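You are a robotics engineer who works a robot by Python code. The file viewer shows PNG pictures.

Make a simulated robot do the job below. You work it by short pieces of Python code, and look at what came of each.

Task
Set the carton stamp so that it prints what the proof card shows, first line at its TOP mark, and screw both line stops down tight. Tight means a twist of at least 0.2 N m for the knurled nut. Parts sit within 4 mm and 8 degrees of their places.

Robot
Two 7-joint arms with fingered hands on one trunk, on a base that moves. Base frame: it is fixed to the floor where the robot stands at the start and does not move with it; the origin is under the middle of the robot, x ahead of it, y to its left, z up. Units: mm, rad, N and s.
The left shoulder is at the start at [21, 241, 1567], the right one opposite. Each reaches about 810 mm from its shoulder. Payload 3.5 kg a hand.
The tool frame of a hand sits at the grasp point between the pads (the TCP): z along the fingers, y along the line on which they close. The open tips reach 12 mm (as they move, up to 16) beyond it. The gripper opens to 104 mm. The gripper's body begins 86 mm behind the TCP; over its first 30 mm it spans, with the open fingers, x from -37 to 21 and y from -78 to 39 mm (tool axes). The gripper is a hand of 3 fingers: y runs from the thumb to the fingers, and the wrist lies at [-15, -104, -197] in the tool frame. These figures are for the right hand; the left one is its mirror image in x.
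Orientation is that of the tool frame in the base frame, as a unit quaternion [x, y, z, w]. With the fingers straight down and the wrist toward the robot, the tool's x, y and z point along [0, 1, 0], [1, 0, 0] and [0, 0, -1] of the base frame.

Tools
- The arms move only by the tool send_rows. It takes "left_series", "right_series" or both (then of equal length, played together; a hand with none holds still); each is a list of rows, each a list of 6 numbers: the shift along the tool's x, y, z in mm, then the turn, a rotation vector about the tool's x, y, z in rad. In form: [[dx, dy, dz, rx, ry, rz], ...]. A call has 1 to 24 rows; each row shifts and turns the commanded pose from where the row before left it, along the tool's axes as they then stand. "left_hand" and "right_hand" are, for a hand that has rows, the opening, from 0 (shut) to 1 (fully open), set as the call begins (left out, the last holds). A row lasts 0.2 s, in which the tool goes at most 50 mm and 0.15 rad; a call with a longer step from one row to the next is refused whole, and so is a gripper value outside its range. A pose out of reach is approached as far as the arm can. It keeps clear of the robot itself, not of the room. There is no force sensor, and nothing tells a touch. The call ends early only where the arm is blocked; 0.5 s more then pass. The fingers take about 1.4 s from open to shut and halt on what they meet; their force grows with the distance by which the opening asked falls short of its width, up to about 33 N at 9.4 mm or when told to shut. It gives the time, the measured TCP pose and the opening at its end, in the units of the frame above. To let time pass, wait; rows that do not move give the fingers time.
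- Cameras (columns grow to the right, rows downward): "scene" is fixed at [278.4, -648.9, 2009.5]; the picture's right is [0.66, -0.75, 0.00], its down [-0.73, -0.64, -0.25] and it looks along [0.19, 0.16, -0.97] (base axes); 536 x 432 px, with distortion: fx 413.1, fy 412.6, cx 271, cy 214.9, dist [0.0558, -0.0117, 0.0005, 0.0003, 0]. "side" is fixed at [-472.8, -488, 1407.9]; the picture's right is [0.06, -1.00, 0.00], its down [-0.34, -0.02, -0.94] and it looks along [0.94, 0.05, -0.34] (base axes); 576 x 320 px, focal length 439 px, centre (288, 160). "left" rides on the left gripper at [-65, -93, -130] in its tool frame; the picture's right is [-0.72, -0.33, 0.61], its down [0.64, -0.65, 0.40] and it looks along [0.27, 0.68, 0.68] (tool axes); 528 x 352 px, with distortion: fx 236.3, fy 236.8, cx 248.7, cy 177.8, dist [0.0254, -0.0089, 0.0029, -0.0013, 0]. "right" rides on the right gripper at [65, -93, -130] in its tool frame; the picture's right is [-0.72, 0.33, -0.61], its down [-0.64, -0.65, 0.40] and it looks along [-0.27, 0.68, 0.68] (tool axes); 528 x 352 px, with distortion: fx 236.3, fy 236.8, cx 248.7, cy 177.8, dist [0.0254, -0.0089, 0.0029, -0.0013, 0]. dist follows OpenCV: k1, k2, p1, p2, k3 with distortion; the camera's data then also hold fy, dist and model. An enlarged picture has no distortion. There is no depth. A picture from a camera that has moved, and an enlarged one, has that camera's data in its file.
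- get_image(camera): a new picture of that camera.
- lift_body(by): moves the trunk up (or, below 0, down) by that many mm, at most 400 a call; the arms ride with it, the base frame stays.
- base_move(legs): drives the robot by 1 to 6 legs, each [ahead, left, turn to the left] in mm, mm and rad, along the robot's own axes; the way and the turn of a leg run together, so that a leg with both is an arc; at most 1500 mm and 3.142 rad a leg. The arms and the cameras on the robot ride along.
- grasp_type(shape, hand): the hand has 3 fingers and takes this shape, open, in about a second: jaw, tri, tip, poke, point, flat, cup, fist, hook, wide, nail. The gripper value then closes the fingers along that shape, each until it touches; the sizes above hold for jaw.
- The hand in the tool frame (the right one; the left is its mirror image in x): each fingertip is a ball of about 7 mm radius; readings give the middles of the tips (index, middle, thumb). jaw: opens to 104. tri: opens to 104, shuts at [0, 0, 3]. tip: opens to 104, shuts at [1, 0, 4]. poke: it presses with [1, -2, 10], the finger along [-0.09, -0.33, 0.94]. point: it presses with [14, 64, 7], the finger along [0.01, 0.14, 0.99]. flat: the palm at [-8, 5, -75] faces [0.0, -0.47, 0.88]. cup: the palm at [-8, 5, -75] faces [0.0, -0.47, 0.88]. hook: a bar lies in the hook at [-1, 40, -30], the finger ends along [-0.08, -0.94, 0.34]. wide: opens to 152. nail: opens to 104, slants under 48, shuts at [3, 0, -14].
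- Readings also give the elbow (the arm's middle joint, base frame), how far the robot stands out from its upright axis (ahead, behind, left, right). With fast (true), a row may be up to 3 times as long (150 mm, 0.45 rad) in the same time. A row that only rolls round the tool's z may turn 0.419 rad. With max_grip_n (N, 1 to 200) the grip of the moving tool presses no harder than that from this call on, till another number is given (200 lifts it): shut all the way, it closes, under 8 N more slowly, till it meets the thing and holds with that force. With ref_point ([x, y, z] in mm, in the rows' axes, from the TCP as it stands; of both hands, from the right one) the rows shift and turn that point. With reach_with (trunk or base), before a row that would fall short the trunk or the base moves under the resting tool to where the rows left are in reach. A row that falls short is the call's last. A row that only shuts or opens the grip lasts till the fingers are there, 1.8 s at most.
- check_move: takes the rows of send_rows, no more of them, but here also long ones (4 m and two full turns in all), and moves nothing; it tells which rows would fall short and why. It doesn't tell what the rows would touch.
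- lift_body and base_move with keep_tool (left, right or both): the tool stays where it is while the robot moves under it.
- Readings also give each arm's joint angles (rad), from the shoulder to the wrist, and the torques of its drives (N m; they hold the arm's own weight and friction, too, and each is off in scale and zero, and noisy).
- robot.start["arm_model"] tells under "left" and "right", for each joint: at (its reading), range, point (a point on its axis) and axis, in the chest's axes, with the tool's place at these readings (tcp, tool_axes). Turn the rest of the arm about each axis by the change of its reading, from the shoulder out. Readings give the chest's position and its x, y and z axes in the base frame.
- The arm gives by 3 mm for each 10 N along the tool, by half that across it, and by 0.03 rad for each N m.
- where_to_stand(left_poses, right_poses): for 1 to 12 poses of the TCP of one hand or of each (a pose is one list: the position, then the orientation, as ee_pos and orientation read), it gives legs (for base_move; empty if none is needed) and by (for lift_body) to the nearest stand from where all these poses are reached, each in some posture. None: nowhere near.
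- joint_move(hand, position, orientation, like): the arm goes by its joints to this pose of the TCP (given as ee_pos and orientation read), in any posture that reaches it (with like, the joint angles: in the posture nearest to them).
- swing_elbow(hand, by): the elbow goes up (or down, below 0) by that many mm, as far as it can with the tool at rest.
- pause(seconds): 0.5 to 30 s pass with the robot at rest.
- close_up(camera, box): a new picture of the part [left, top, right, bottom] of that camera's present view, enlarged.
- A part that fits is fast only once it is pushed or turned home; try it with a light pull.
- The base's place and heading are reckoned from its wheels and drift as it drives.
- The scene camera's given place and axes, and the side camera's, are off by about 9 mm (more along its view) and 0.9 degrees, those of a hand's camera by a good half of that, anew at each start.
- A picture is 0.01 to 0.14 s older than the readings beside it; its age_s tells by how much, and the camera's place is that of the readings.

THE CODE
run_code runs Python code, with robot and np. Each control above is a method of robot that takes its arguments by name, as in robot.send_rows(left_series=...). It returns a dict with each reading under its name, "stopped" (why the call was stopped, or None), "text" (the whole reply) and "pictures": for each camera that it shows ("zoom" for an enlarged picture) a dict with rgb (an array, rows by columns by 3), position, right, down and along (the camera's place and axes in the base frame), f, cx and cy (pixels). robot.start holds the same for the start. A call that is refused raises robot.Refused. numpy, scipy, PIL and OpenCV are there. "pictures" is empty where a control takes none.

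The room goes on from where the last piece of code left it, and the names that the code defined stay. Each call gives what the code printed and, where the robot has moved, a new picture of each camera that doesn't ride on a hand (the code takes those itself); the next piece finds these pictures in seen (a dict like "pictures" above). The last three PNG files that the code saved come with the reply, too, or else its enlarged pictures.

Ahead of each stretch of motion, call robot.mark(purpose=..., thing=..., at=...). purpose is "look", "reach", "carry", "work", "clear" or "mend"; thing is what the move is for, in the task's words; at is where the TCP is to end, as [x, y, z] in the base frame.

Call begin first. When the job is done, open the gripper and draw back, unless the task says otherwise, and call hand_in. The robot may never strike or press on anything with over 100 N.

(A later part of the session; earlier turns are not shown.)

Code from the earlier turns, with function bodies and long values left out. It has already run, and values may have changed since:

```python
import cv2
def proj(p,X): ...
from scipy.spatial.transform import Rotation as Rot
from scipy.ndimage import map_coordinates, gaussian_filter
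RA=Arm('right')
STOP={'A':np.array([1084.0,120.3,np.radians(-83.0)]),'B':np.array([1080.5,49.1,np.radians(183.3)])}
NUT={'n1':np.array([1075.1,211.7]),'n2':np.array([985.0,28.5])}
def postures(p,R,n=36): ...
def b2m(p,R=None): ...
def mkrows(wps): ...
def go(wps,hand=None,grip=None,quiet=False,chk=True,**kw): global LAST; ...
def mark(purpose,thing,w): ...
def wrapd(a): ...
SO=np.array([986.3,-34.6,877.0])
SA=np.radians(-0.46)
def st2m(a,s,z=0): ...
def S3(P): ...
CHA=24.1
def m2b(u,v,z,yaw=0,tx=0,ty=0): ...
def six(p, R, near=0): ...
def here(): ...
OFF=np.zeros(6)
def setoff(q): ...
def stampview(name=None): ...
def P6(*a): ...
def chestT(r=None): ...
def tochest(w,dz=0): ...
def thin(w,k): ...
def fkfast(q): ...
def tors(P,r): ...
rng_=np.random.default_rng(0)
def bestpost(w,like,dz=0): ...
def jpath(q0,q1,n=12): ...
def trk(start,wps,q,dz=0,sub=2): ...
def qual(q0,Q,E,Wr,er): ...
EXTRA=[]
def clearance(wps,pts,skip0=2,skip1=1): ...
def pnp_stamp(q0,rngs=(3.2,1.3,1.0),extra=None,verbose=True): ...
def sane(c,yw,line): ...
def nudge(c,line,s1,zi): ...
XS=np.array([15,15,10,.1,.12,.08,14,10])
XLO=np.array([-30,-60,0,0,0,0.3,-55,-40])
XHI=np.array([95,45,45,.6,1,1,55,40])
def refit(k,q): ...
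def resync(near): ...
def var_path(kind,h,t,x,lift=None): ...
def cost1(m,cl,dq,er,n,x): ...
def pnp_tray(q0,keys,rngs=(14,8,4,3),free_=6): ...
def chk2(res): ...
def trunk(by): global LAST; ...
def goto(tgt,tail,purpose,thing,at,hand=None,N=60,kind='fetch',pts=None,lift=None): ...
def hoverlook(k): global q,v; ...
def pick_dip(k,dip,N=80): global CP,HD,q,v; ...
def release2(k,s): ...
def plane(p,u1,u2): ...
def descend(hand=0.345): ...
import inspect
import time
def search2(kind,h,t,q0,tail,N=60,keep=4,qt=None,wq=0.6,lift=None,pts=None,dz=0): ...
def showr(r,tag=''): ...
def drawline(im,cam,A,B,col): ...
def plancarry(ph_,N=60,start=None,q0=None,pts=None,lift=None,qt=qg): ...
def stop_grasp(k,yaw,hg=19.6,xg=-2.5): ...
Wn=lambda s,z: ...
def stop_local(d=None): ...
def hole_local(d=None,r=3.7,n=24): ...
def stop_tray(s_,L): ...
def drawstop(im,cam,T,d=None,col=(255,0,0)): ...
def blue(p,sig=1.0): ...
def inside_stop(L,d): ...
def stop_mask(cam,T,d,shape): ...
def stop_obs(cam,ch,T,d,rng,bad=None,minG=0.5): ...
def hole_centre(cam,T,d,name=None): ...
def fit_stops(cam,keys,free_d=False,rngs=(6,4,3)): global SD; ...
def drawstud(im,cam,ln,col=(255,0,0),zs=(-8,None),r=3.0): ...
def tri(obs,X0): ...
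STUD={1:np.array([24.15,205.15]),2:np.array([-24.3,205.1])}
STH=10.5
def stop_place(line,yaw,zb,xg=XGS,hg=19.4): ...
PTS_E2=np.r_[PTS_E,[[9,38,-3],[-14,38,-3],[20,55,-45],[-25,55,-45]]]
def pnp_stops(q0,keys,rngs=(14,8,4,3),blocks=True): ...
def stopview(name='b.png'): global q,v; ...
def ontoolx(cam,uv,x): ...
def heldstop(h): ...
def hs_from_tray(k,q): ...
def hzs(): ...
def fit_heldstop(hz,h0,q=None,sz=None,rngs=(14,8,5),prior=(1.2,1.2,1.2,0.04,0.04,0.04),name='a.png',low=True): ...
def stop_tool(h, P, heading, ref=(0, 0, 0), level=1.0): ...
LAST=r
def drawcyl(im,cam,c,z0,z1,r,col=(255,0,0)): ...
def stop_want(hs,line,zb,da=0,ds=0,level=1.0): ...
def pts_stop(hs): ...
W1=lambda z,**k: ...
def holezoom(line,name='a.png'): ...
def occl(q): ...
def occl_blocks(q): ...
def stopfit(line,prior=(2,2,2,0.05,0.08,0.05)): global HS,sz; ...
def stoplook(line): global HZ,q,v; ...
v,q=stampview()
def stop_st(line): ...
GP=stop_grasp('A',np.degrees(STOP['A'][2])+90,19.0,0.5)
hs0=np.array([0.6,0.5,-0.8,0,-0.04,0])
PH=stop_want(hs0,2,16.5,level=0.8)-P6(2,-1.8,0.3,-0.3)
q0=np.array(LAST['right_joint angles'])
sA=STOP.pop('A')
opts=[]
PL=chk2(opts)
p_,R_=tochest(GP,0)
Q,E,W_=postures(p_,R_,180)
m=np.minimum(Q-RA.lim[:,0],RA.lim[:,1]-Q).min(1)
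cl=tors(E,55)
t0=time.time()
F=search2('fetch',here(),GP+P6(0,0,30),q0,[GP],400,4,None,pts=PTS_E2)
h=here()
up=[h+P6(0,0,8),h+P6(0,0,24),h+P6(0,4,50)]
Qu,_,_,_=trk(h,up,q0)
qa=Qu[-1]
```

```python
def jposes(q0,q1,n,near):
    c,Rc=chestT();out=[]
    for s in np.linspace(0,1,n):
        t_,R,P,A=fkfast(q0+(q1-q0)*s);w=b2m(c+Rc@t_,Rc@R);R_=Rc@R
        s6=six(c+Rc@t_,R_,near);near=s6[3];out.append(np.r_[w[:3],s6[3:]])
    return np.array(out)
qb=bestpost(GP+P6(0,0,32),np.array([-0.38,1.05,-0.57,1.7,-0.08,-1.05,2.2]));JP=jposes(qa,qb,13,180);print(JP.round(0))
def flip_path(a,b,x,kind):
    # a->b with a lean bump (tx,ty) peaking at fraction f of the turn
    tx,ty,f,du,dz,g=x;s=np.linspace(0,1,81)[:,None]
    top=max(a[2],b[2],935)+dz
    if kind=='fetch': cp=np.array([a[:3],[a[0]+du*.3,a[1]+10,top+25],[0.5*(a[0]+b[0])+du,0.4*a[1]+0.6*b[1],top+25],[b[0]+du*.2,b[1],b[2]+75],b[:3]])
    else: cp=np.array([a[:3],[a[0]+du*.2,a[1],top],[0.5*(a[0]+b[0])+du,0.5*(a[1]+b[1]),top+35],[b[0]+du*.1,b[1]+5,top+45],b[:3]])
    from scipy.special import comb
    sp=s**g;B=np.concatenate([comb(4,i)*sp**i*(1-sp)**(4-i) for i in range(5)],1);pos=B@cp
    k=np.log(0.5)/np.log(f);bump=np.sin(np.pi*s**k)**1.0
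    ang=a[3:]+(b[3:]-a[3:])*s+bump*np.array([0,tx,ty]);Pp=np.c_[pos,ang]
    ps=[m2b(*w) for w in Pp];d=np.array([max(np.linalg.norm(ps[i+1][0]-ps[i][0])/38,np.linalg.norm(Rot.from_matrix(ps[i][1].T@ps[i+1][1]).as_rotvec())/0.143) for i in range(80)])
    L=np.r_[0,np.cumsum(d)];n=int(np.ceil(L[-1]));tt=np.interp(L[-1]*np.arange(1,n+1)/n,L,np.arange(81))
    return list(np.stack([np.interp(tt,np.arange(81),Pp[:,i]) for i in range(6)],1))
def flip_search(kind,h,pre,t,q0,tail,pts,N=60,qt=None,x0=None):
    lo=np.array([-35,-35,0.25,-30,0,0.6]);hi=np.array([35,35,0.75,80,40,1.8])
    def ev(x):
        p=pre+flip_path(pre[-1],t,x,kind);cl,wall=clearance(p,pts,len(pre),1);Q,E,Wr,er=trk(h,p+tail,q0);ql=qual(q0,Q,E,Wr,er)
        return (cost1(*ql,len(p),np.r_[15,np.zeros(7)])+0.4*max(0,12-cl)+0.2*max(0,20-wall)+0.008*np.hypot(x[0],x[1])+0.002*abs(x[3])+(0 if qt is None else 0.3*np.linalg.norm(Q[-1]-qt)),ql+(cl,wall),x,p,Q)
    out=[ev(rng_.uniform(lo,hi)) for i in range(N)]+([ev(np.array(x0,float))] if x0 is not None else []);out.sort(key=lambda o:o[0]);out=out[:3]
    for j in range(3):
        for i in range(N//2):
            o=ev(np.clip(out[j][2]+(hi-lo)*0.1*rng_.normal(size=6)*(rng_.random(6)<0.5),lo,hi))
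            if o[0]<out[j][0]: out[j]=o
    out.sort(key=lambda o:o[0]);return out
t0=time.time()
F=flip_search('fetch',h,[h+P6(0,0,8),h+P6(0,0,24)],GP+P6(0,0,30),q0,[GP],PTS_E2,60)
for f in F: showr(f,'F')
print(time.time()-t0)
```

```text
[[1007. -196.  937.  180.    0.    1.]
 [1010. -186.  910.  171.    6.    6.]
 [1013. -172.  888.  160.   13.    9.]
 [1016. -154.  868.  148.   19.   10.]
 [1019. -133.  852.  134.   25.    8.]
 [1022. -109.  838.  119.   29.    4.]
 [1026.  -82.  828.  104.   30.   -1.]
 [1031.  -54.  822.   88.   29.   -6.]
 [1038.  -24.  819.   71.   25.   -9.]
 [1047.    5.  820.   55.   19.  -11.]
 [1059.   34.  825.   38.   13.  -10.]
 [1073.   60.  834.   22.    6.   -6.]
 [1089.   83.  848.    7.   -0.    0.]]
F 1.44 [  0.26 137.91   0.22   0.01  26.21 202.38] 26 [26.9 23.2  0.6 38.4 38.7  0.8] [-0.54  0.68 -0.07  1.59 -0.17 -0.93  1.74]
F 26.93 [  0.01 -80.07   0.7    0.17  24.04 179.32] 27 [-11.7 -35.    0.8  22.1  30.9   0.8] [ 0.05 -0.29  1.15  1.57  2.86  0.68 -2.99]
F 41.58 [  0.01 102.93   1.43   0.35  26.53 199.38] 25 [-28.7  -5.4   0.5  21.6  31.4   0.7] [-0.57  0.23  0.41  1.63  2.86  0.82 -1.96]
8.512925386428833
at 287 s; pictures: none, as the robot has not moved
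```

```python
F=flip_search('fetch',h,[h+P6(0,0,8),h+P6(0,0,24)],GP+P6(0,0,30),q0,[GP],PTS_E2,40,x0=F[0][2])
F2=flip_search('fetch',h,[h+P6(0,0,8),h+P6(0,0,24)],GP+P6(0,0,30),q0,[GP],PTS_E2,40,x0=[32,5,0.55,20,20,0.8])
F=sorted(F+F2,key=lambda o:o[0])[:2]
sA=STOP.pop('A');opts=[]
for f in F:
    showr(f,'F')
    Cc=flip_search('carry',GP,[GP+P6(0,0,8),GP+P6(0,0,32)],PH,f[4][-1],[PH-P6(0,0,22)],pts_stop(hs0),40,x0=[28,10,0.45,20,10,1.2]);showr(Cc[0],'   C');opts.append((f[0]+Cc[0][0],f,Cc[0]))
STOP['A']=sA
opts.sort(key=lambda o:o[0]);f,cc=opts[0][1:]
print(np.c_[np.array(f[3]).round(0),f[4][:-1].round(1)]);print(np.array(cc[3]).round(0)[::2])
print(robot.check_move(right_series=mkrows(f[3][:2]+thin(f[3][2:],2)+[GP]))['text'][:200])
PL=chk2(opts)
```

```text
F 1.44 [  0.26 137.91   0.22   0.01  26.21 202.38] 26 [26.9 23.2  0.6 38.4 38.7  0.8] [-0.54  0.68 -0.07  1.59 -0.17 -0.93  1.74]
   C 0.71 [  0.55 139.3    0.2    0.01  21.02 202.33] 25 [17.8 19.   0.4  2.6  9.8  1.6] [-0.33  1.5  -1.48  1.51  0.06  0.6  -0.41]
F 1.64 [  0.26 157.48   0.3    0.01  26.   196.83] 26 [35.   5.   0.5 20.  21.9  0.8] [-0.52  0.8  -0.22  1.59 -0.14 -0.95  1.91]
   C 1.21 [  0.26 130.37   0.22   0.    19.15 200.47] 24 [-7.4 11.1  0.7 34.3  5.7  1.6] [-1.08  0.47  0.66  1.51 -1.78  1.52  0.42]
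[[1007.  -200.   895.   180.     0.     1.    -0.6    1.5   -1.1    1.3   -0.     0.8   -0.3]
 [1007.  -200.   911.   180.     0.     1.    -0.7    1.6   -1.1    1.4    0.     0.8   -0.4]
 [1013.  -190.   937.   173.     2.     2.    -0.7    1.7   -1.2    1.5    0.3    0.8   -0.4]
 [1019.  -177.   951.   166.     5.     4.    -0.7    1.7   -1.2    1.6    0.4    0.7   -0.4]
 [1026.  -161.   961.   159.     7.     7.    -0.7    1.8   -1.2    1.6    0.5    0.7   -0.3]
 [1033.  -145.   967.   152.    10.     9.    -0.7    1.8   -1.2    1.7    0.5    0.7   -0.2]
 [1040.  -128.   970.   144.    13.    11.    -0.7    1.9   -1.1    1.7    0.5    0.6   -0. ]
 [1046.  -111.   972.   137.    15.    14.    -0.8    1.9   -1.     1.7    0.5    0.6    0.2]
 [1052.   -93.   972.   130.    18.    16.    -0.8    1.9   -0.9    1.7    0.5    0.6    0.4]
 [1058.   -76.   970.   123.    20.    18.    -0.9    2.    -0.8    1.7    0.5    0.6    0.5]
 [1063.   -58.   967.   115.    22.    20.    -1.     2.    -0.7    1.6    0.5    0.6    0.7]
 [1068.   -41.   963.   108.    24.    21.    -1.1    2.    -0.6    1.6    0.6    0.7    0.9]
 [1073.   -24.   957.   100.    26.    22.    -1.1    2.    -0.5    1.5    0.5    0.7    1.1]
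 [1077.    -8.   951.    92.    27.    23.    -1.1    1.9   -0.5    1.5    0.4    0.7    1.3]
 [1081.     7.   943.    84.    27.    24.    -1.1    1.8   -0.4    1.4    0.3    0.6    1.5]
 [1084.    21.   935.    76.    27.    23.    -1.1    1.8   -0.3    1.4    0.2    0.6    1.7]
 [1086.    34.   926.    69.    26.    22.    -1.1    1.7   -0.2    1.4    0.2    0.5    1.8]
 [1088.    45.   917.    61.    24.    21.    -1.1    1.6   -0.2    1.4    0.2    0.4    1.8]
 [1089.    55.   908.    53.    22.    19.    -1.1    1.6   -0.2    1.5    0.2    0.3    1.8]
 [1090.    63.   899.    46.    20.    17.    -1.1    1.5   -0.1    1.5    0.4    0.1    1.7]
 [1091.    69.   889.    39.    17.    15.    -1.1    1.4   -0.     1.6    0.4   -0.1    1.6]
 [1091.    74.   880.    32.    14.    12.    -1.     1.2    0.     1.7    0.4   -0.3    1.6]
 [1091.    78.   871.    26.    11.     9.    -0.9    1.1    0.     1.7    0.3   -0.5    1.6]
 [1090.    81.   863.    19.     7.     6.    -0.8    0.9    0.     1.7    0.1   -0.7    1.7]
 [1090.    82.   854.    13.     4.     3.    -0.7    0.8    0.     1.7    0.    -0.8    1.7]
 [1089.    83.   846.     7.     0.     0.    -0.6    0.7   -0.     1.7   -0.1   -1.     1.7]]
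[[1089.   83.  824.    7.    0.    0.]
 [1089.   83.  849.   11.    5.    5.]
 [1089.   82.  857.   24.   11.   12.]
 [1088.   79.  872.   39.   15.   16.]
 [1084.   71.  891.   54.   17.   19.]
 [1076.   54.  911.   70.   18.   20.]
 [1064.   27.  931.   87.   17.   19.]
 [1047.  -10.  948.  102.   15.   17.]
 [1027.  -54.  960.  118.   13.   15.]
 [1005. -101.  966.  134.   10.   12.]
 [ 983. -147.  962.  149.    7.    9.]
 [ 966. -184.  945.  164.    3.    5.]
 [ 959. -200.  911.  180.    0.    2.]]
every row is in reach
right fingertips at the last pose, as now bent (base frame): [[810.0, -769.0, 818.0], [781.0, -756.0, 870.0], [770.0, -734.0, 819.0]]
  check every row is in reach | every row is in reach
at 287 s; pictures: scene, side
```

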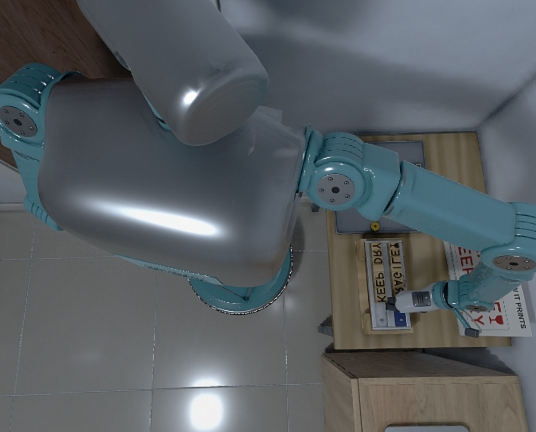

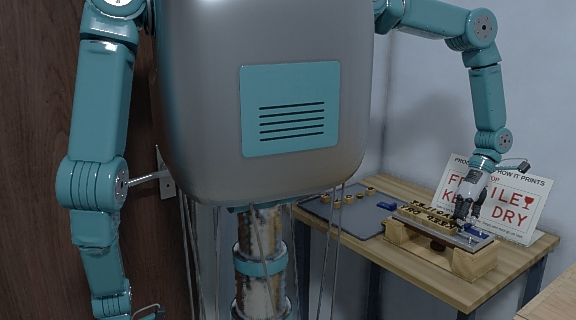

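```python
CX=cc[2].copy()
mark('reach','line stop',GP)
r=go(f[3],chk=False)
e=stopview()
```

```text
t 293.1 at [1089.8   81.3  845.8    6.6] err [ 0.9 -1.5 -0. ] [-0.0076  0.0025 -0.0001] w 34.3 [[0.0, 25.3, 4.1], [-8.6, -3.9, -47.3], [-0.4, -26.8, 2.8]] q [-0.61  0.54  0.15  1.73 -0.13 -0.99  1.48] elb [ 892. -181. 1184.]
stop pnp med 0.4 133 holes ['A'] blocks 9 vs reading [-0.  -0.4  1.1]
seen tool [1090.42   81.08  847.      6.72    0.59   -0.25] off [ 1.45 -1.81  1.2   0.12  0.59 -0.25]
to go (x,y,up) [  1.96  -1.23 -31.2 ]
at 293 s; pictures: scene, side, b.png
```

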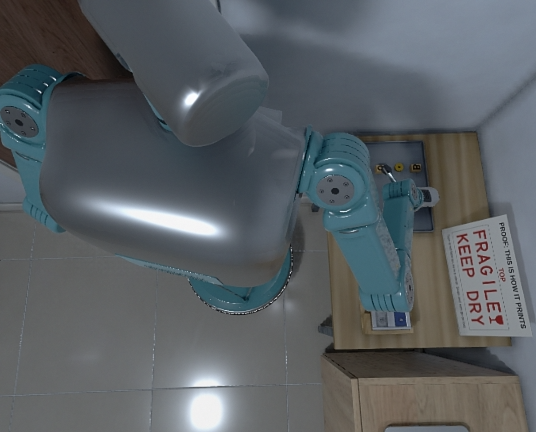

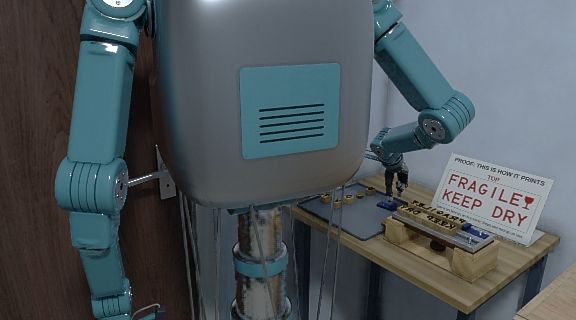

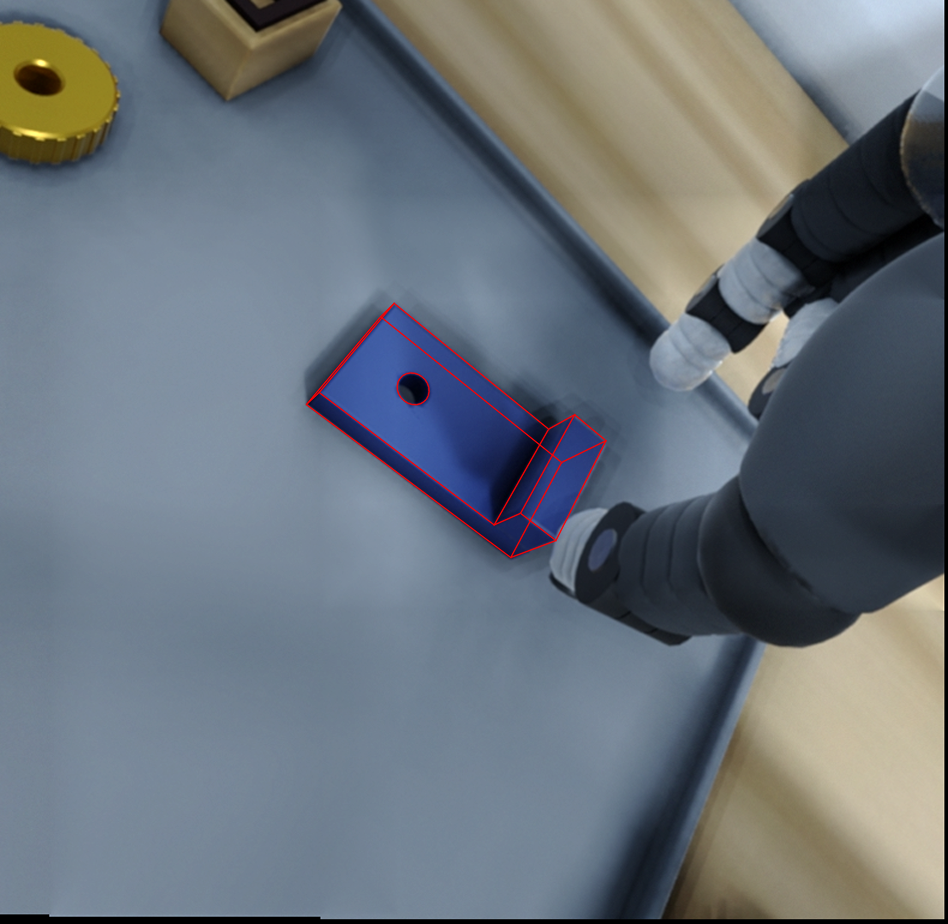

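```python
VA=(v,q)
t=GP-OFF*np.array([1,1,0.5,1,0,0]);h=here()
r=go([P6(t[:2],h[2]-7,t[3:]),t+P6(0,0,13),t+P6(0,0,4),t],chk=False)
e=stopview()
assert abs(e[0])<1.6 and abs(e[2])<1.6
HS0=hs_from_tray('A',q);print('before',HS0[:3].round(2),np.degrees(HS0[3:]).round(1))
r=go([here()],hand=0,grip=18,chk=False)
HS0[1]=0.4
HZ=hzs();HS=fit_heldstop(HZ,HS0)
```

```text
t 294.3 at [1088.3   82.8  813.4    6.1] err [ 0.8 -1.9 -1.8] [-0.0057  0.0018 -0.0069] w 34.3 [[0.0, 25.3, 4.1], [-8.6, -3.9, -47.3], [-0.4, -26.8, 2.8]] q [-0.53  0.49  0.12  1.59 -0.19 -0.91  1.5 ] elb [ 886. -165. 1168.]
stop pnp med 0.38 104 holes ['A'] blocks 8 vs reading [-0.6  0.7  2.5]
seen tool [1087.89   81.89  815.45    6.08    0.41   -0.55] off [ 0.37 -2.81  0.25 -0.39  0.41 -0.55]
to go (x,y,up) [0.87 1.19 0.35]
before [ 1.37  1.17 -0.97] [-0.4  0.5 -0.5]
t 295.7 at [1088.4   82.4  813.4    6.1] err [ 0.9 -2.3 -1.8] [-0.0057  0.0018 -0.0069] w 21.1 [[1.3, 17.9, 3.9], [-8.9, -4.6, -52.8], [0.0, -20.7, 2.6]] q [-0.53  0.49  0.12  1.59 -0.19 -0.91  1.5 ] elb [ 886. -165. 1168.]
held stop [ 2.06 -0.41 -1.56] rot [ 0.4 -1.1 -1.1] hole r 3.53 med 0.49 n 45 0
at 296 s; pictures: scene, side, b.png, a.png
```

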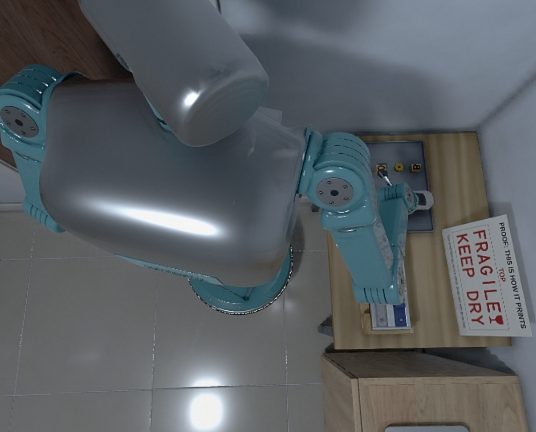

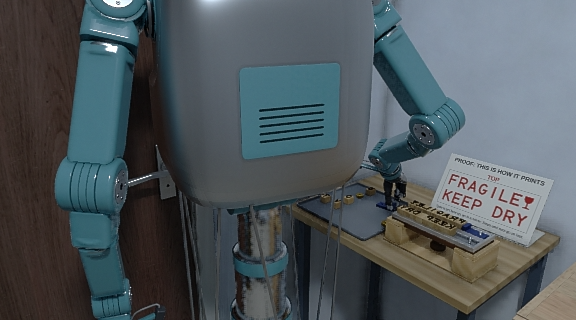

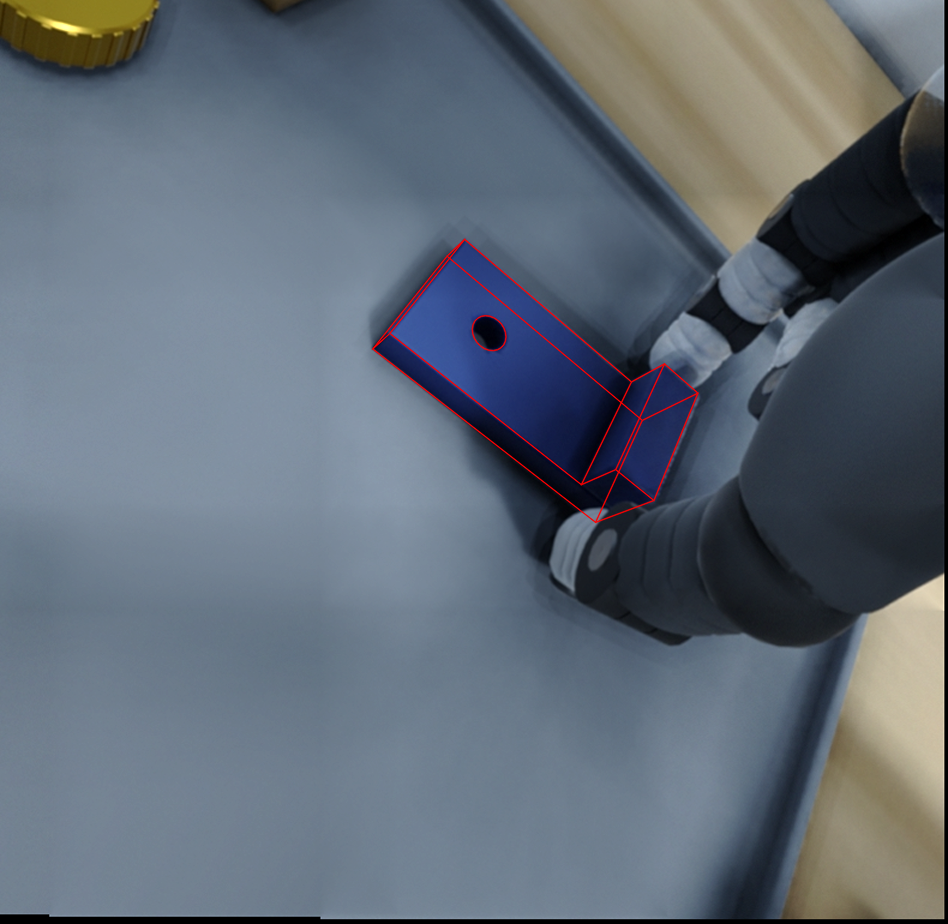

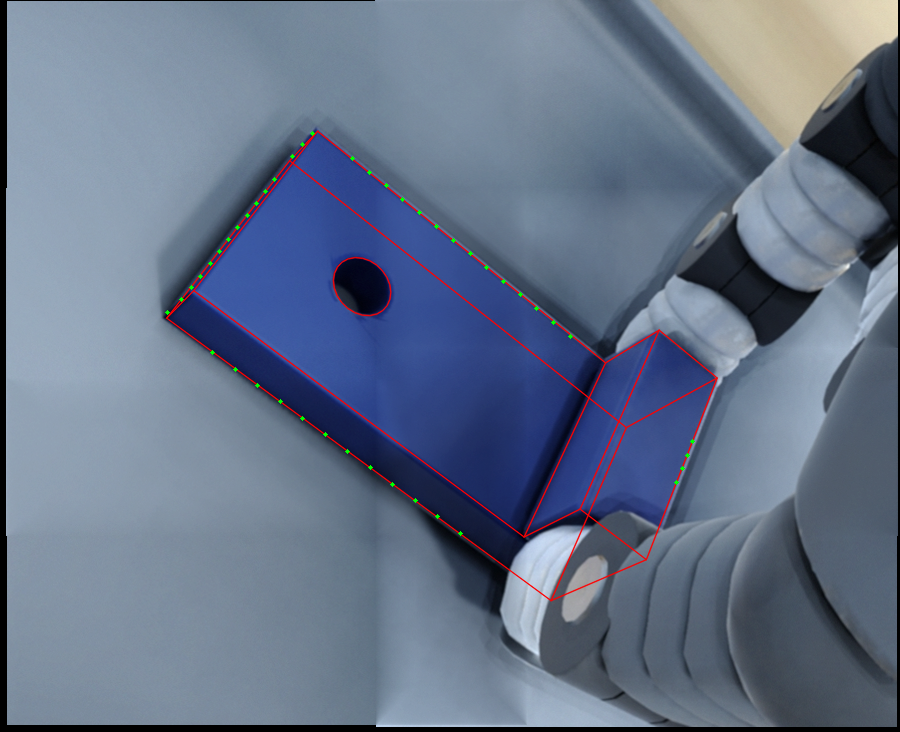

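```python
sA=STOP.pop('A');hs=HS.copy();hs[4]-=np.radians(1.3)
PH=stop_want(hs,2,16.5,level=0.8);PH[3]=180+wrapd(PH[3]-180);PH-=P6(2,-2.2,0.3,-0.3);print(PH)
h=here();q0=np.array(LAST['right_joint angles'])
Cc=flip_search('carry',h,[h+P6(0,0,8),h+P6(0,0,32)],PH,q0,[PH-P6(0,0,22)],pts_stop(hs),50,np.array([-0.33,1.5,-1.48,1.51,0.06,0.6,-0.41]),x0=CX)
for c_ in Cc: showr(c_,'C')
p=Cc[0][3];tx_=robot.check_move(right_series=mkrows(p[:2]+thin(p[2:],2)+[PH-P6(0,0,22)]))['text'].split('\n')[0];print(tx_)
assert tx_.startswith('every') and Cc[0][1][0]>0.2 and Cc[0][1][4]>12
mark('carry','line stop',PH-P6(0,0,22))
r=go(p,chk=False)
HS=hs;P=stoplook(2)
```

```text
[ 958.26024942 -198.44944236  909.78978111  178.75680286   -0.30268207    1.94218362]
C 0.81 [  0.48 107.54   0.22   0.01  21.58 199.1 ] 24 [16.5 12.7  0.4 24.   7.1  1.6] [-0.57  1.5  -1.23  1.51  0.02  0.61 -0.36]
C 2.21 [  0.26 107.54   0.19   0.    29.74 198.61] 24 [-19.1   0.    0.5  -2.4  34.9   1.8] [-1.06  0.45  0.68  1.51 -1.79  1.55  0.43]
C 2.21 [  0.26 107.54   0.2    0.01  24.23 200.83] 24 [-17.6   6.2   0.4   7.8  30.7   1.4] [-1.07  0.46  0.67  1.51 -1.78  1.54  0.44]
every row is in reach
t 301.0 at [ 958.8 -199.6  908.3  178.7] err [ 0.5 -1.2 -1.4] [-0.0049  0.0052 -0.0015] w 20.3 [[1.3, 17.9, 3.9], [-9.2, -2.3, -58.8], [1.9, -20.1, 2.5]] q [-0.47  1.56 -1.37  1.57  0.09  0.61 -0.42] elb [1063. -104. 1379.]
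stamp pnp: n 20 pts 0 med 0.12 pt res [] vs reading [ 0.4 -0.5 -1.1]
seen tool [ 961.3  -200.95  906.59  178.61   -0.72    2.19] off [ 3.04 -2.5  -3.2  -0.14 -0.42  0.25]
held stop [ 3.7  -1.72 -3.8 ] rot [ 2.3 -1.6  1.3] hole r 3.49 med 0.97 n 49 33
hole bottom - stud (a,s), z [1.49 2.22] 16.0 nose (a,s,z) [-21.23 165.35  15.57] roll dz -0.78
tips [[-41.6, 167.7, 27.7], [-3.6, 168.9, 28.6]]
at 301 s; pictures: scene, side, c.png, a.png, b.png
```

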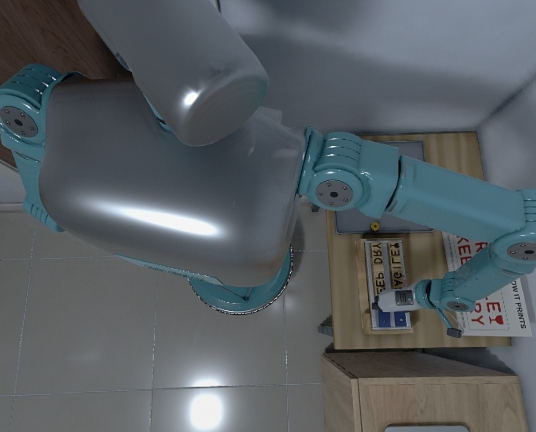

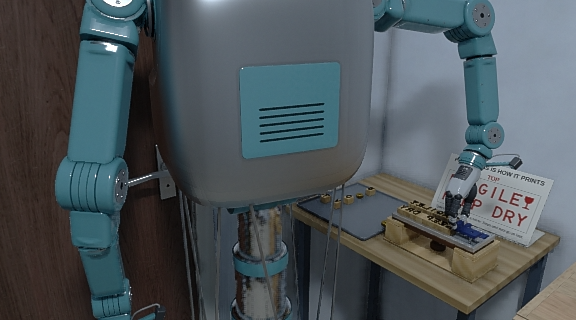

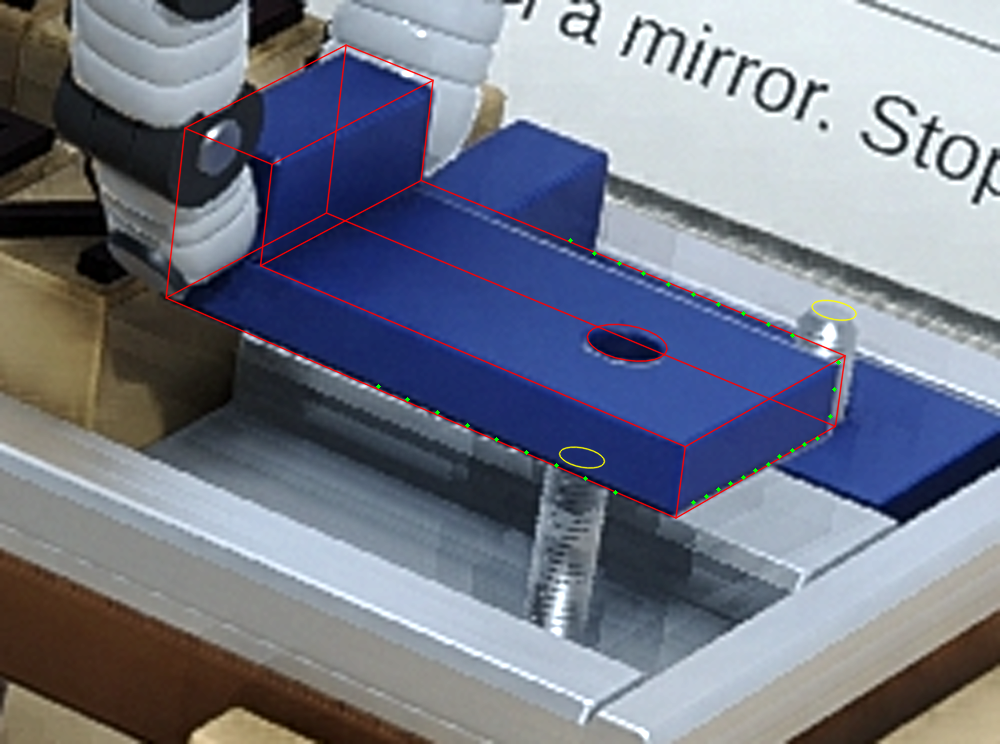

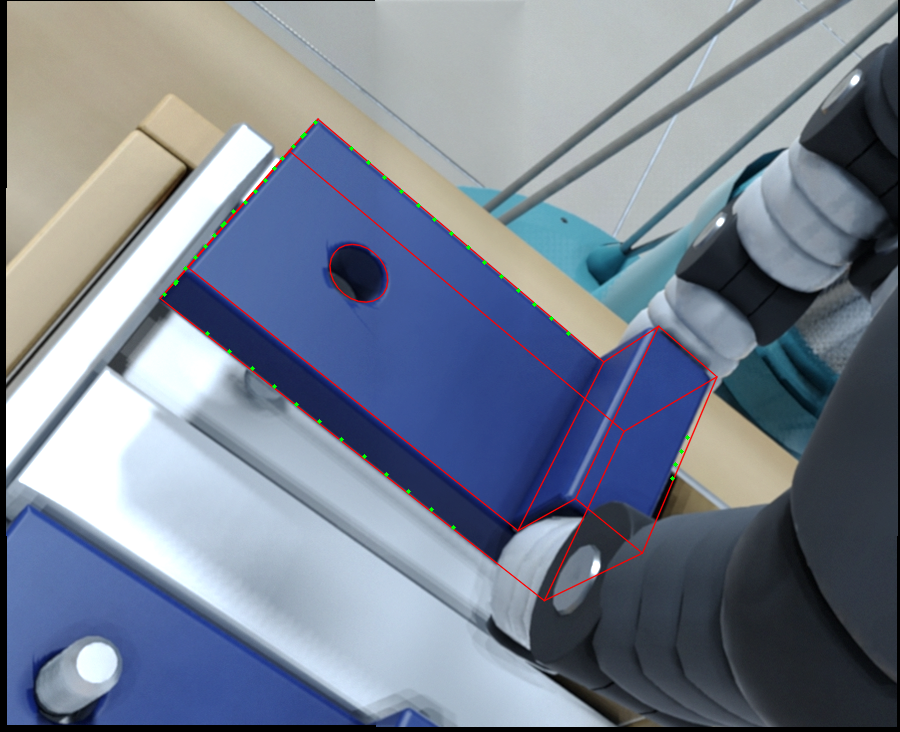

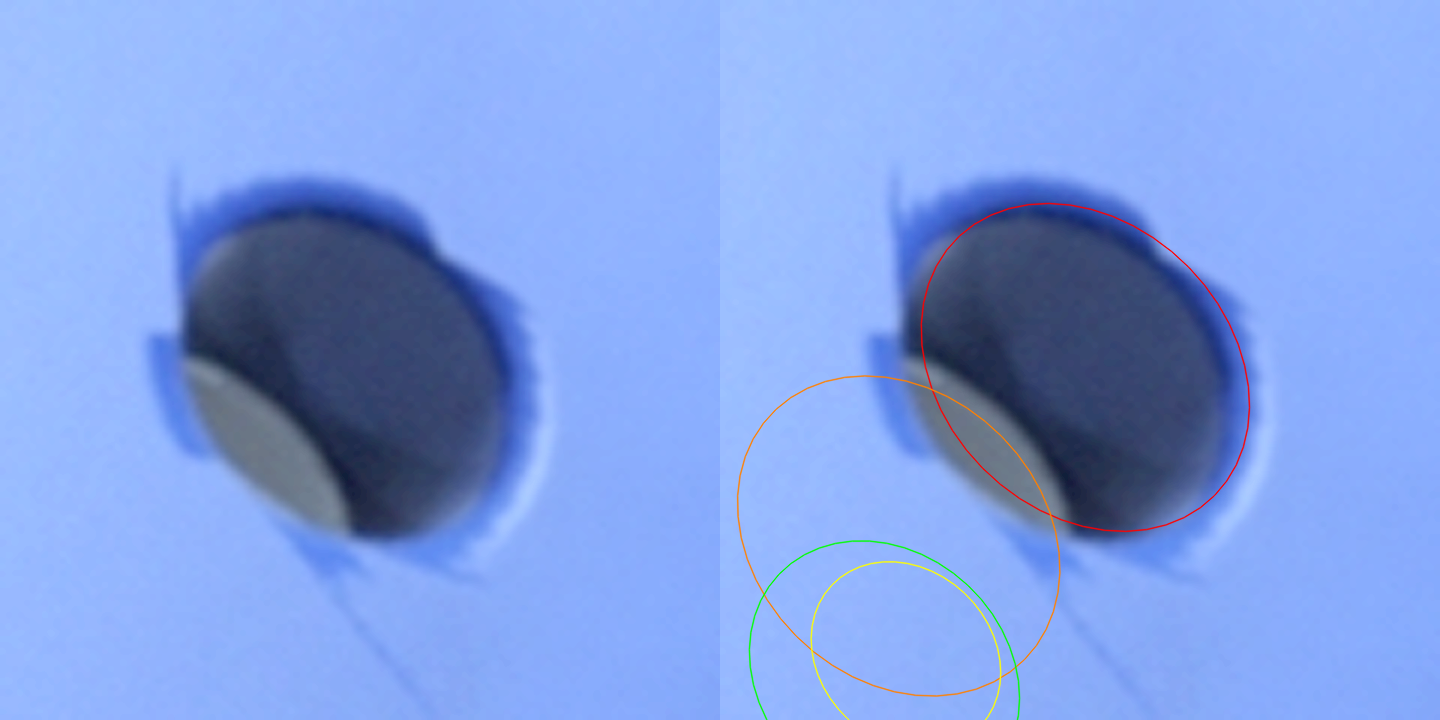

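```python
src=inspect.getsource(stop_obs).replace("            Q+=list(edge_search","            po=(c+nn*(-1 if ia else 1)*np.array([rng*0.7+3,rng+12])[:,None]).round().astype(int).clip(0,[ch.shape[1]-1,ch.shape[0]-1])\n            if rng<12 and ch[po[:,1],po[:,0]].max()>15 or ch[po[1,1],po[1,0]]>15: continue\n            Q+=list(edge_search")
exec(src)
src=inspect.getsource(fit_heldstop).replace("        def f(x):\n","        if sz is not None: cs,_=hole_centre(sz,lambda L:pt+T(L)@Rt.T,SD);hcs=proj(sz,pt+T([cs[0],cs[1],SD[3]])@Rt.T)[0]\n        def f(x):\n").replace("            return np.concatenate(r+","            if sz is not None and 2.9<cs[2]<4: r+=[0.7*(proj(sz,pt+T([0,0,SD[3]])@Rt.T)[0]-hcs)]*4\n            return np.concatenate(r+")
exec(src)
def studtop(q,line):
    g=np.arange(-4,4.01,0.08);A_,S_=np.meshgrid(g,g);uv=proj(q,S3(np.c_[STUD[line][0]+A_.ravel(),STUD[line][1]+S_.ravel(),np.full(A_.size,STH)]))
    im=map_coordinates(np.asarray(q['rgb']).astype(float).mean(2),[uv[:,1],uv[:,0]],order=1).reshape(A_.shape)
    R_=np.hypot(*np.meshgrid(g[17:-17],g[17:-17]));K=np.where(R_<2.0,1./(R_<2.0).sum(),np.where((R_>2.2)&(R_<2.65),-1./((R_>2.2)&(R_<2.65)).sum(),0)).astype(np.float32)
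    m=cv2.filter2D(im.astype(np.float32),-1,K);i,j=np.unravel_index(m.argmax(),m.shape)
    return ([*STUD[line],STH],proj(q,S3([STUD[line][0]+g[j],STUD[line][1]+g[i],STH]))[0]),(g[j],g[i],m.max())
ex,info=studtop(q,1);print(info)
q=pnp_stamp(q,(1.3,1.0),extra=[ex,ex]);setoff(q);print(studtop(q,1)[1])
HS=hs.copy();P=stopfit(2)
```

```text
(np.float64(0.32000000000000384), np.float64(0.1600000000000037), np.float32(60.68047))
stamp pnp: n 23 pts 0 med 0.18 pt res [ 0.5 -0.4  0.5 -0.4] vs reading [-0.1  0.   0. ]
seen tool [ 961.22 -200.91  906.6   178.59   -0.55    2.24] off [ 2.96 -2.46 -3.19 -0.17 -0.25  0.3 ]
(np.float64(0.24000000000000377), np.float64(0.1600000000000037), np.float32(60.557632))
held stop [ 3.8  -1.8  -3.87] rot [ 2.1 -1.8  1.3] hole r 3.48 med 1.04 n 58 25
hole bottom - stud (a,s), z [1.41 2.21] 15.97 nose (a,s,z) [-21.23 165.35  15.67] roll dz -0.79
tips [[-41.7, 167.7, 27.6], [-3.7, 168.8, 28.7]]
at 301 s; pictures: c.png, a.png, b.png
```

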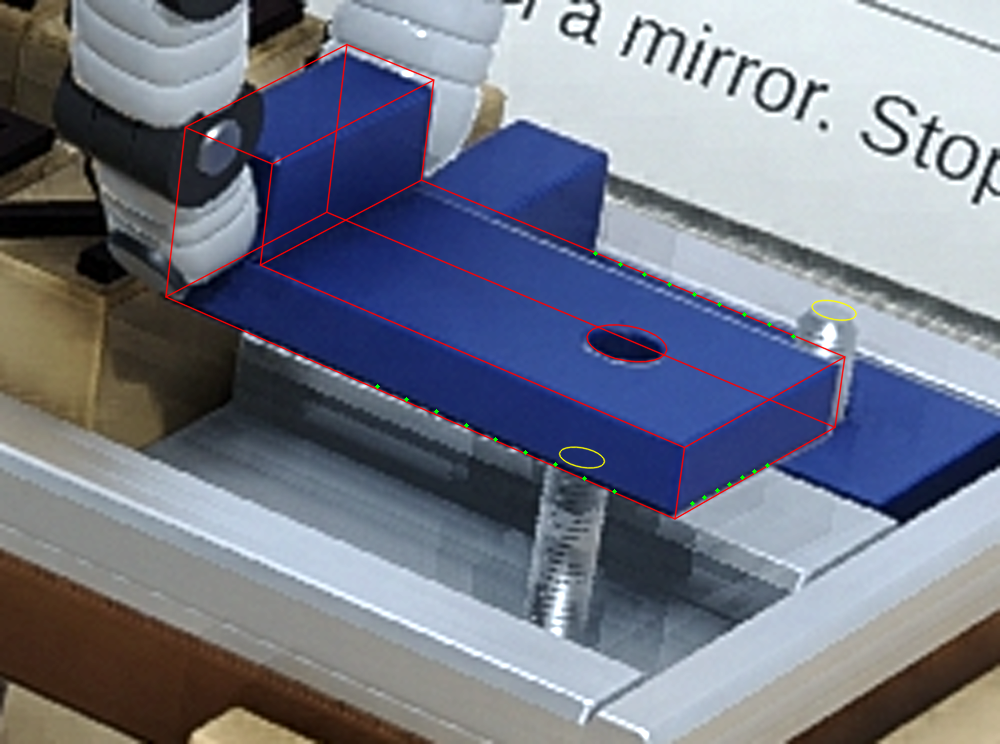

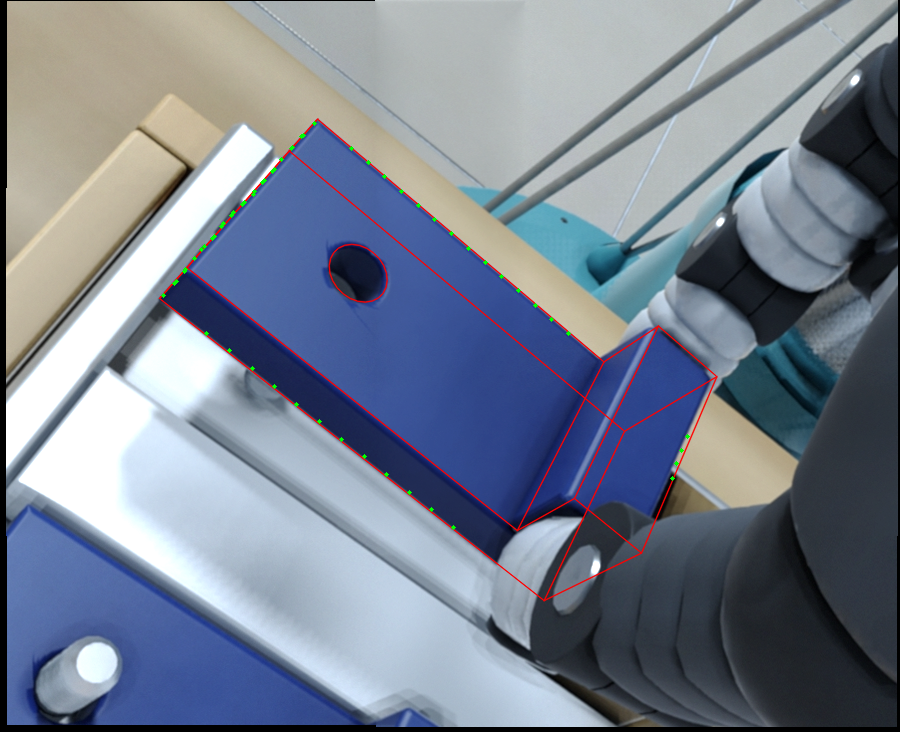

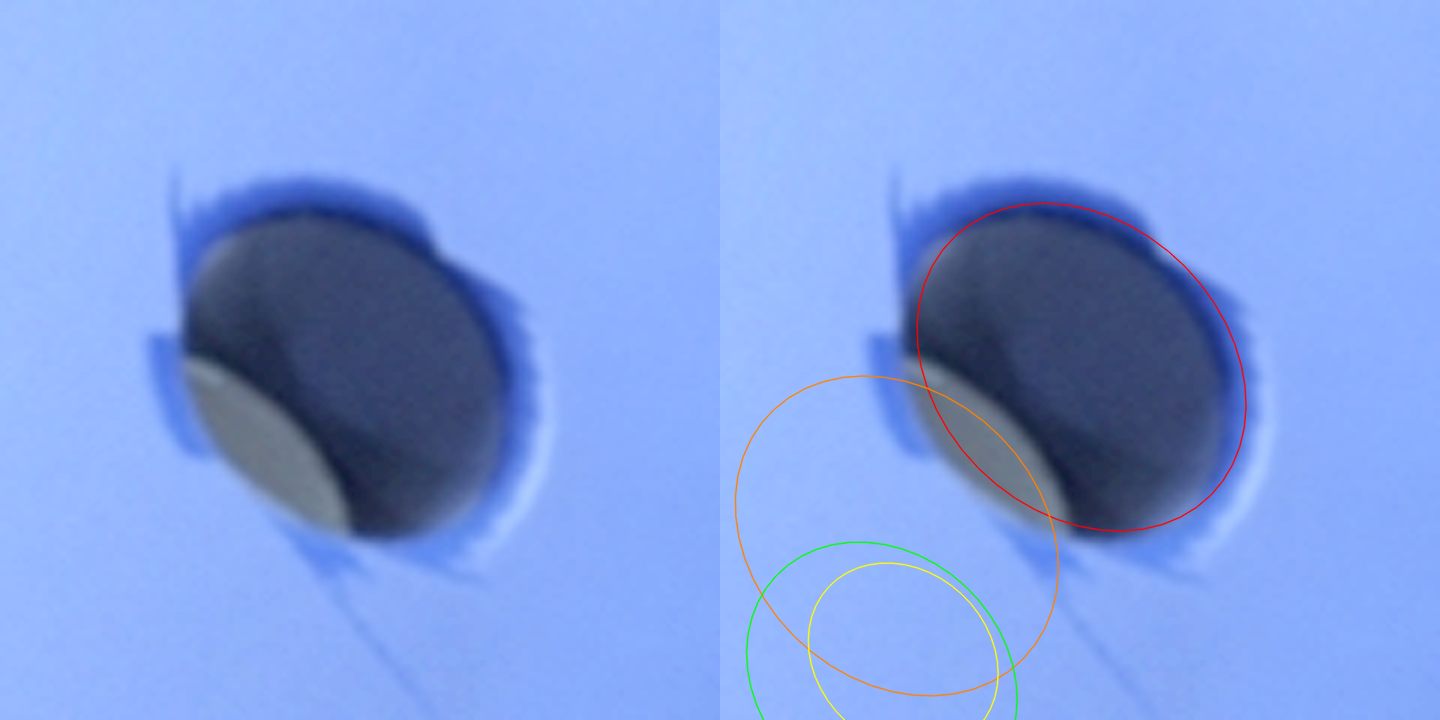

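```python
src2=src.replace("bads=lambda P,c: (Rt.T@(P-pt))[0]<20","bads=lambda P,c: (Rt.T@(P-pt))[0]<20 or (Rt.T@(P-pt))[1]<-9")
exec(src2)
HS=hs.copy();P=stopfit(2,prior=(1.5,1.5,1.5,0.025,0.06,0.05))
```

```text
held stop [ 3.86 -1.67 -4.29] rot [ 3.5 -2.   1.5] hole r 3.51 med 0.73 n 58 16
hole bottom - stud (a,s), z [1.71 2.22] 16.31 nose (a,s,z) [-20.87 165.35  16.13] roll dz -1.47
tips [[-41.7, 167.7, 27.6], [-3.7, 168.8, 28.7]]
at 301 s; pictures: c.png, a.png, b.png
```

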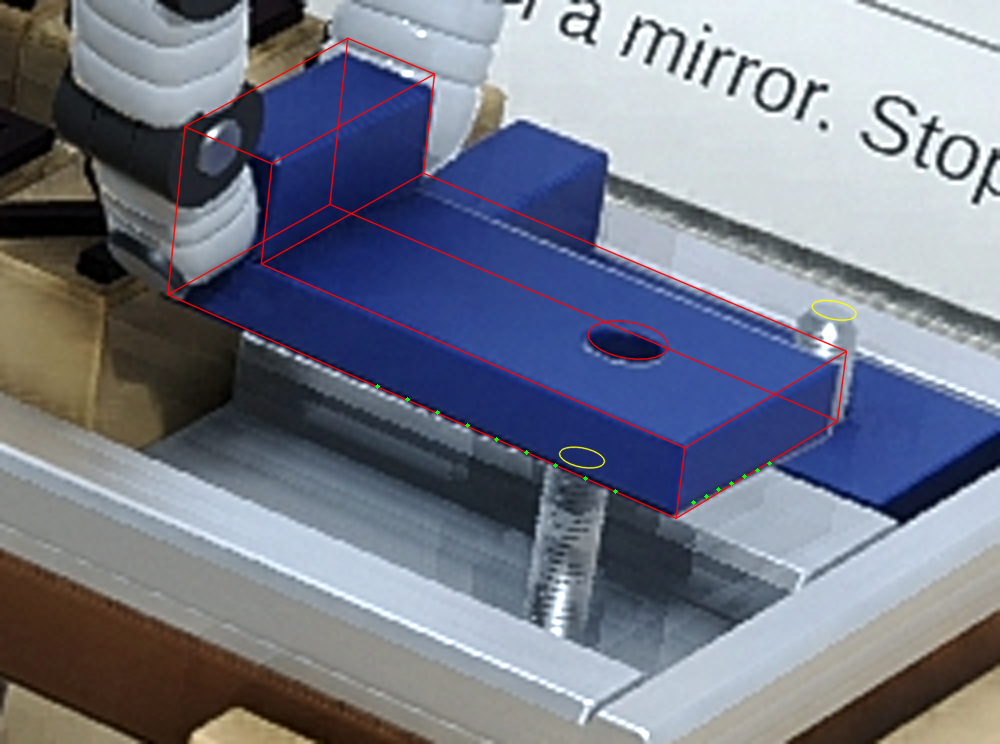

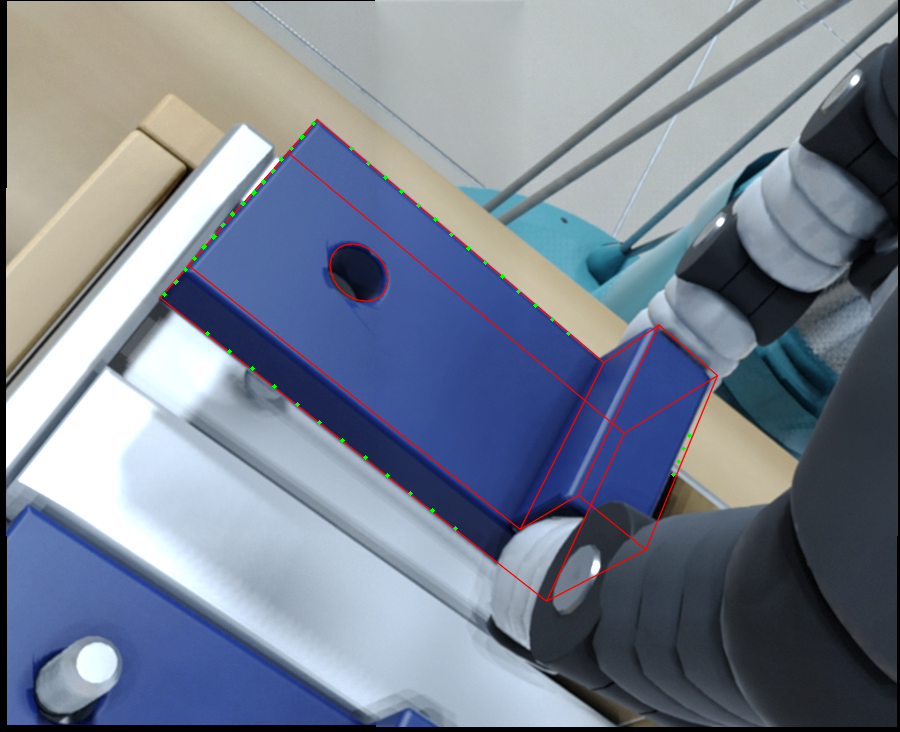

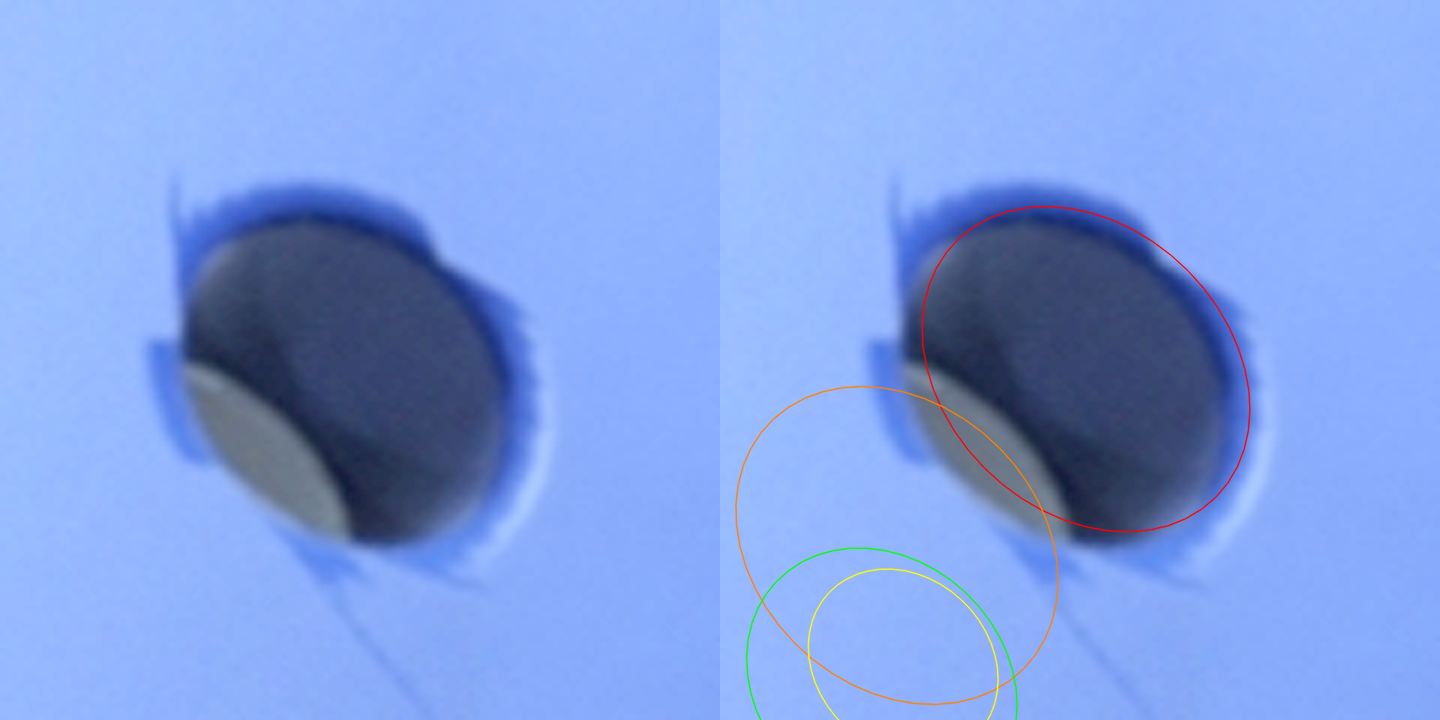

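```python
HS=hs.copy();HS[3]=np.radians(0.5);PRI=(2,2,2,0.003,0.06,0.05);P=stopfit(2,prior=PRI)
def stoplook(line):
    global v,q,HZ
    v,q=stampview()
    if line==2:
        ex,info=studtop(q,1)
        if info[2]>25: q=pnp_stamp(q,(1.3,1.0),extra=[ex,ex])
    setoff(q);HZ=hzs();return stopfit(line,prior=PRI)
h=here();t=stop_want(HS,2,10.2)-OFF;print((t-h).round(2))
r=go([P6(t[:2],h[2]-1,t[3:]),P6(t[:2],t[2]+1.5,t[3:]),t],chk=False)
P=stoplook(2)
```

```text
held stop [ 3.83 -1.98 -3.93] rot [ 1.6 -1.9  1.4] hole r 3.47 med 1.22 n 57 16
hole bottom - stud (a,s), z [1.37 2.19] 15.96 nose (a,s,z) [-21.23 165.33  15.74] roll dz -0.52
tips [[-41.7, 167.7, 27.6], [-3.7, 168.8, 28.7]]
[-2.71  2.07 -5.5   2.33 -1.05 -0.33]
t 301.9 at [ 955.8 -197.5  904.4  180.7] err [ 0.2 -1.1  0.2] [-0.0014  0.0053 -0.0062] w 20.3 [[1.3, 17.9, 3.9], [-9.2, -2.3, -58.8], [1.9, -20.1, 2.5]] q [-0.46  1.55 -1.36  1.57  0.03  0.61 -0.39] elb [1060. -107. 1375.]
stamp pnp: n 20 pts 0 med 0.08 pt res [] vs reading [ 2.3 -1.1 -1.4]
stamp pnp: n 24 pts 0 med 0.26 pt res [ 0.4 -0.5  0.4 -0.5] vs reading [-0.   0.1 -0. ]
seen tool [ 956.87 -198.05  903.38  180.59   -1.52    1.75] off [ 1.32 -1.66 -0.91 -0.5  -0.17  0.14]
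held stop [ 3.71 -1.52 -3.36] rot [ 1.8 -1.6  1.3] hole r 3.42 med 1.01 n 58 18
hole bottom - stud (a,s), z [-2.15 -0.8 ] 12.0 nose (a,s,z) [-26.31 162.3   11.9 ] roll dz -0.17
tips [[-46.1, 165.4, 24.7], [-8.1, 165.3, 25.1]]
at 302 s; pictures: scene, side, c.png, a.png, b.png
```

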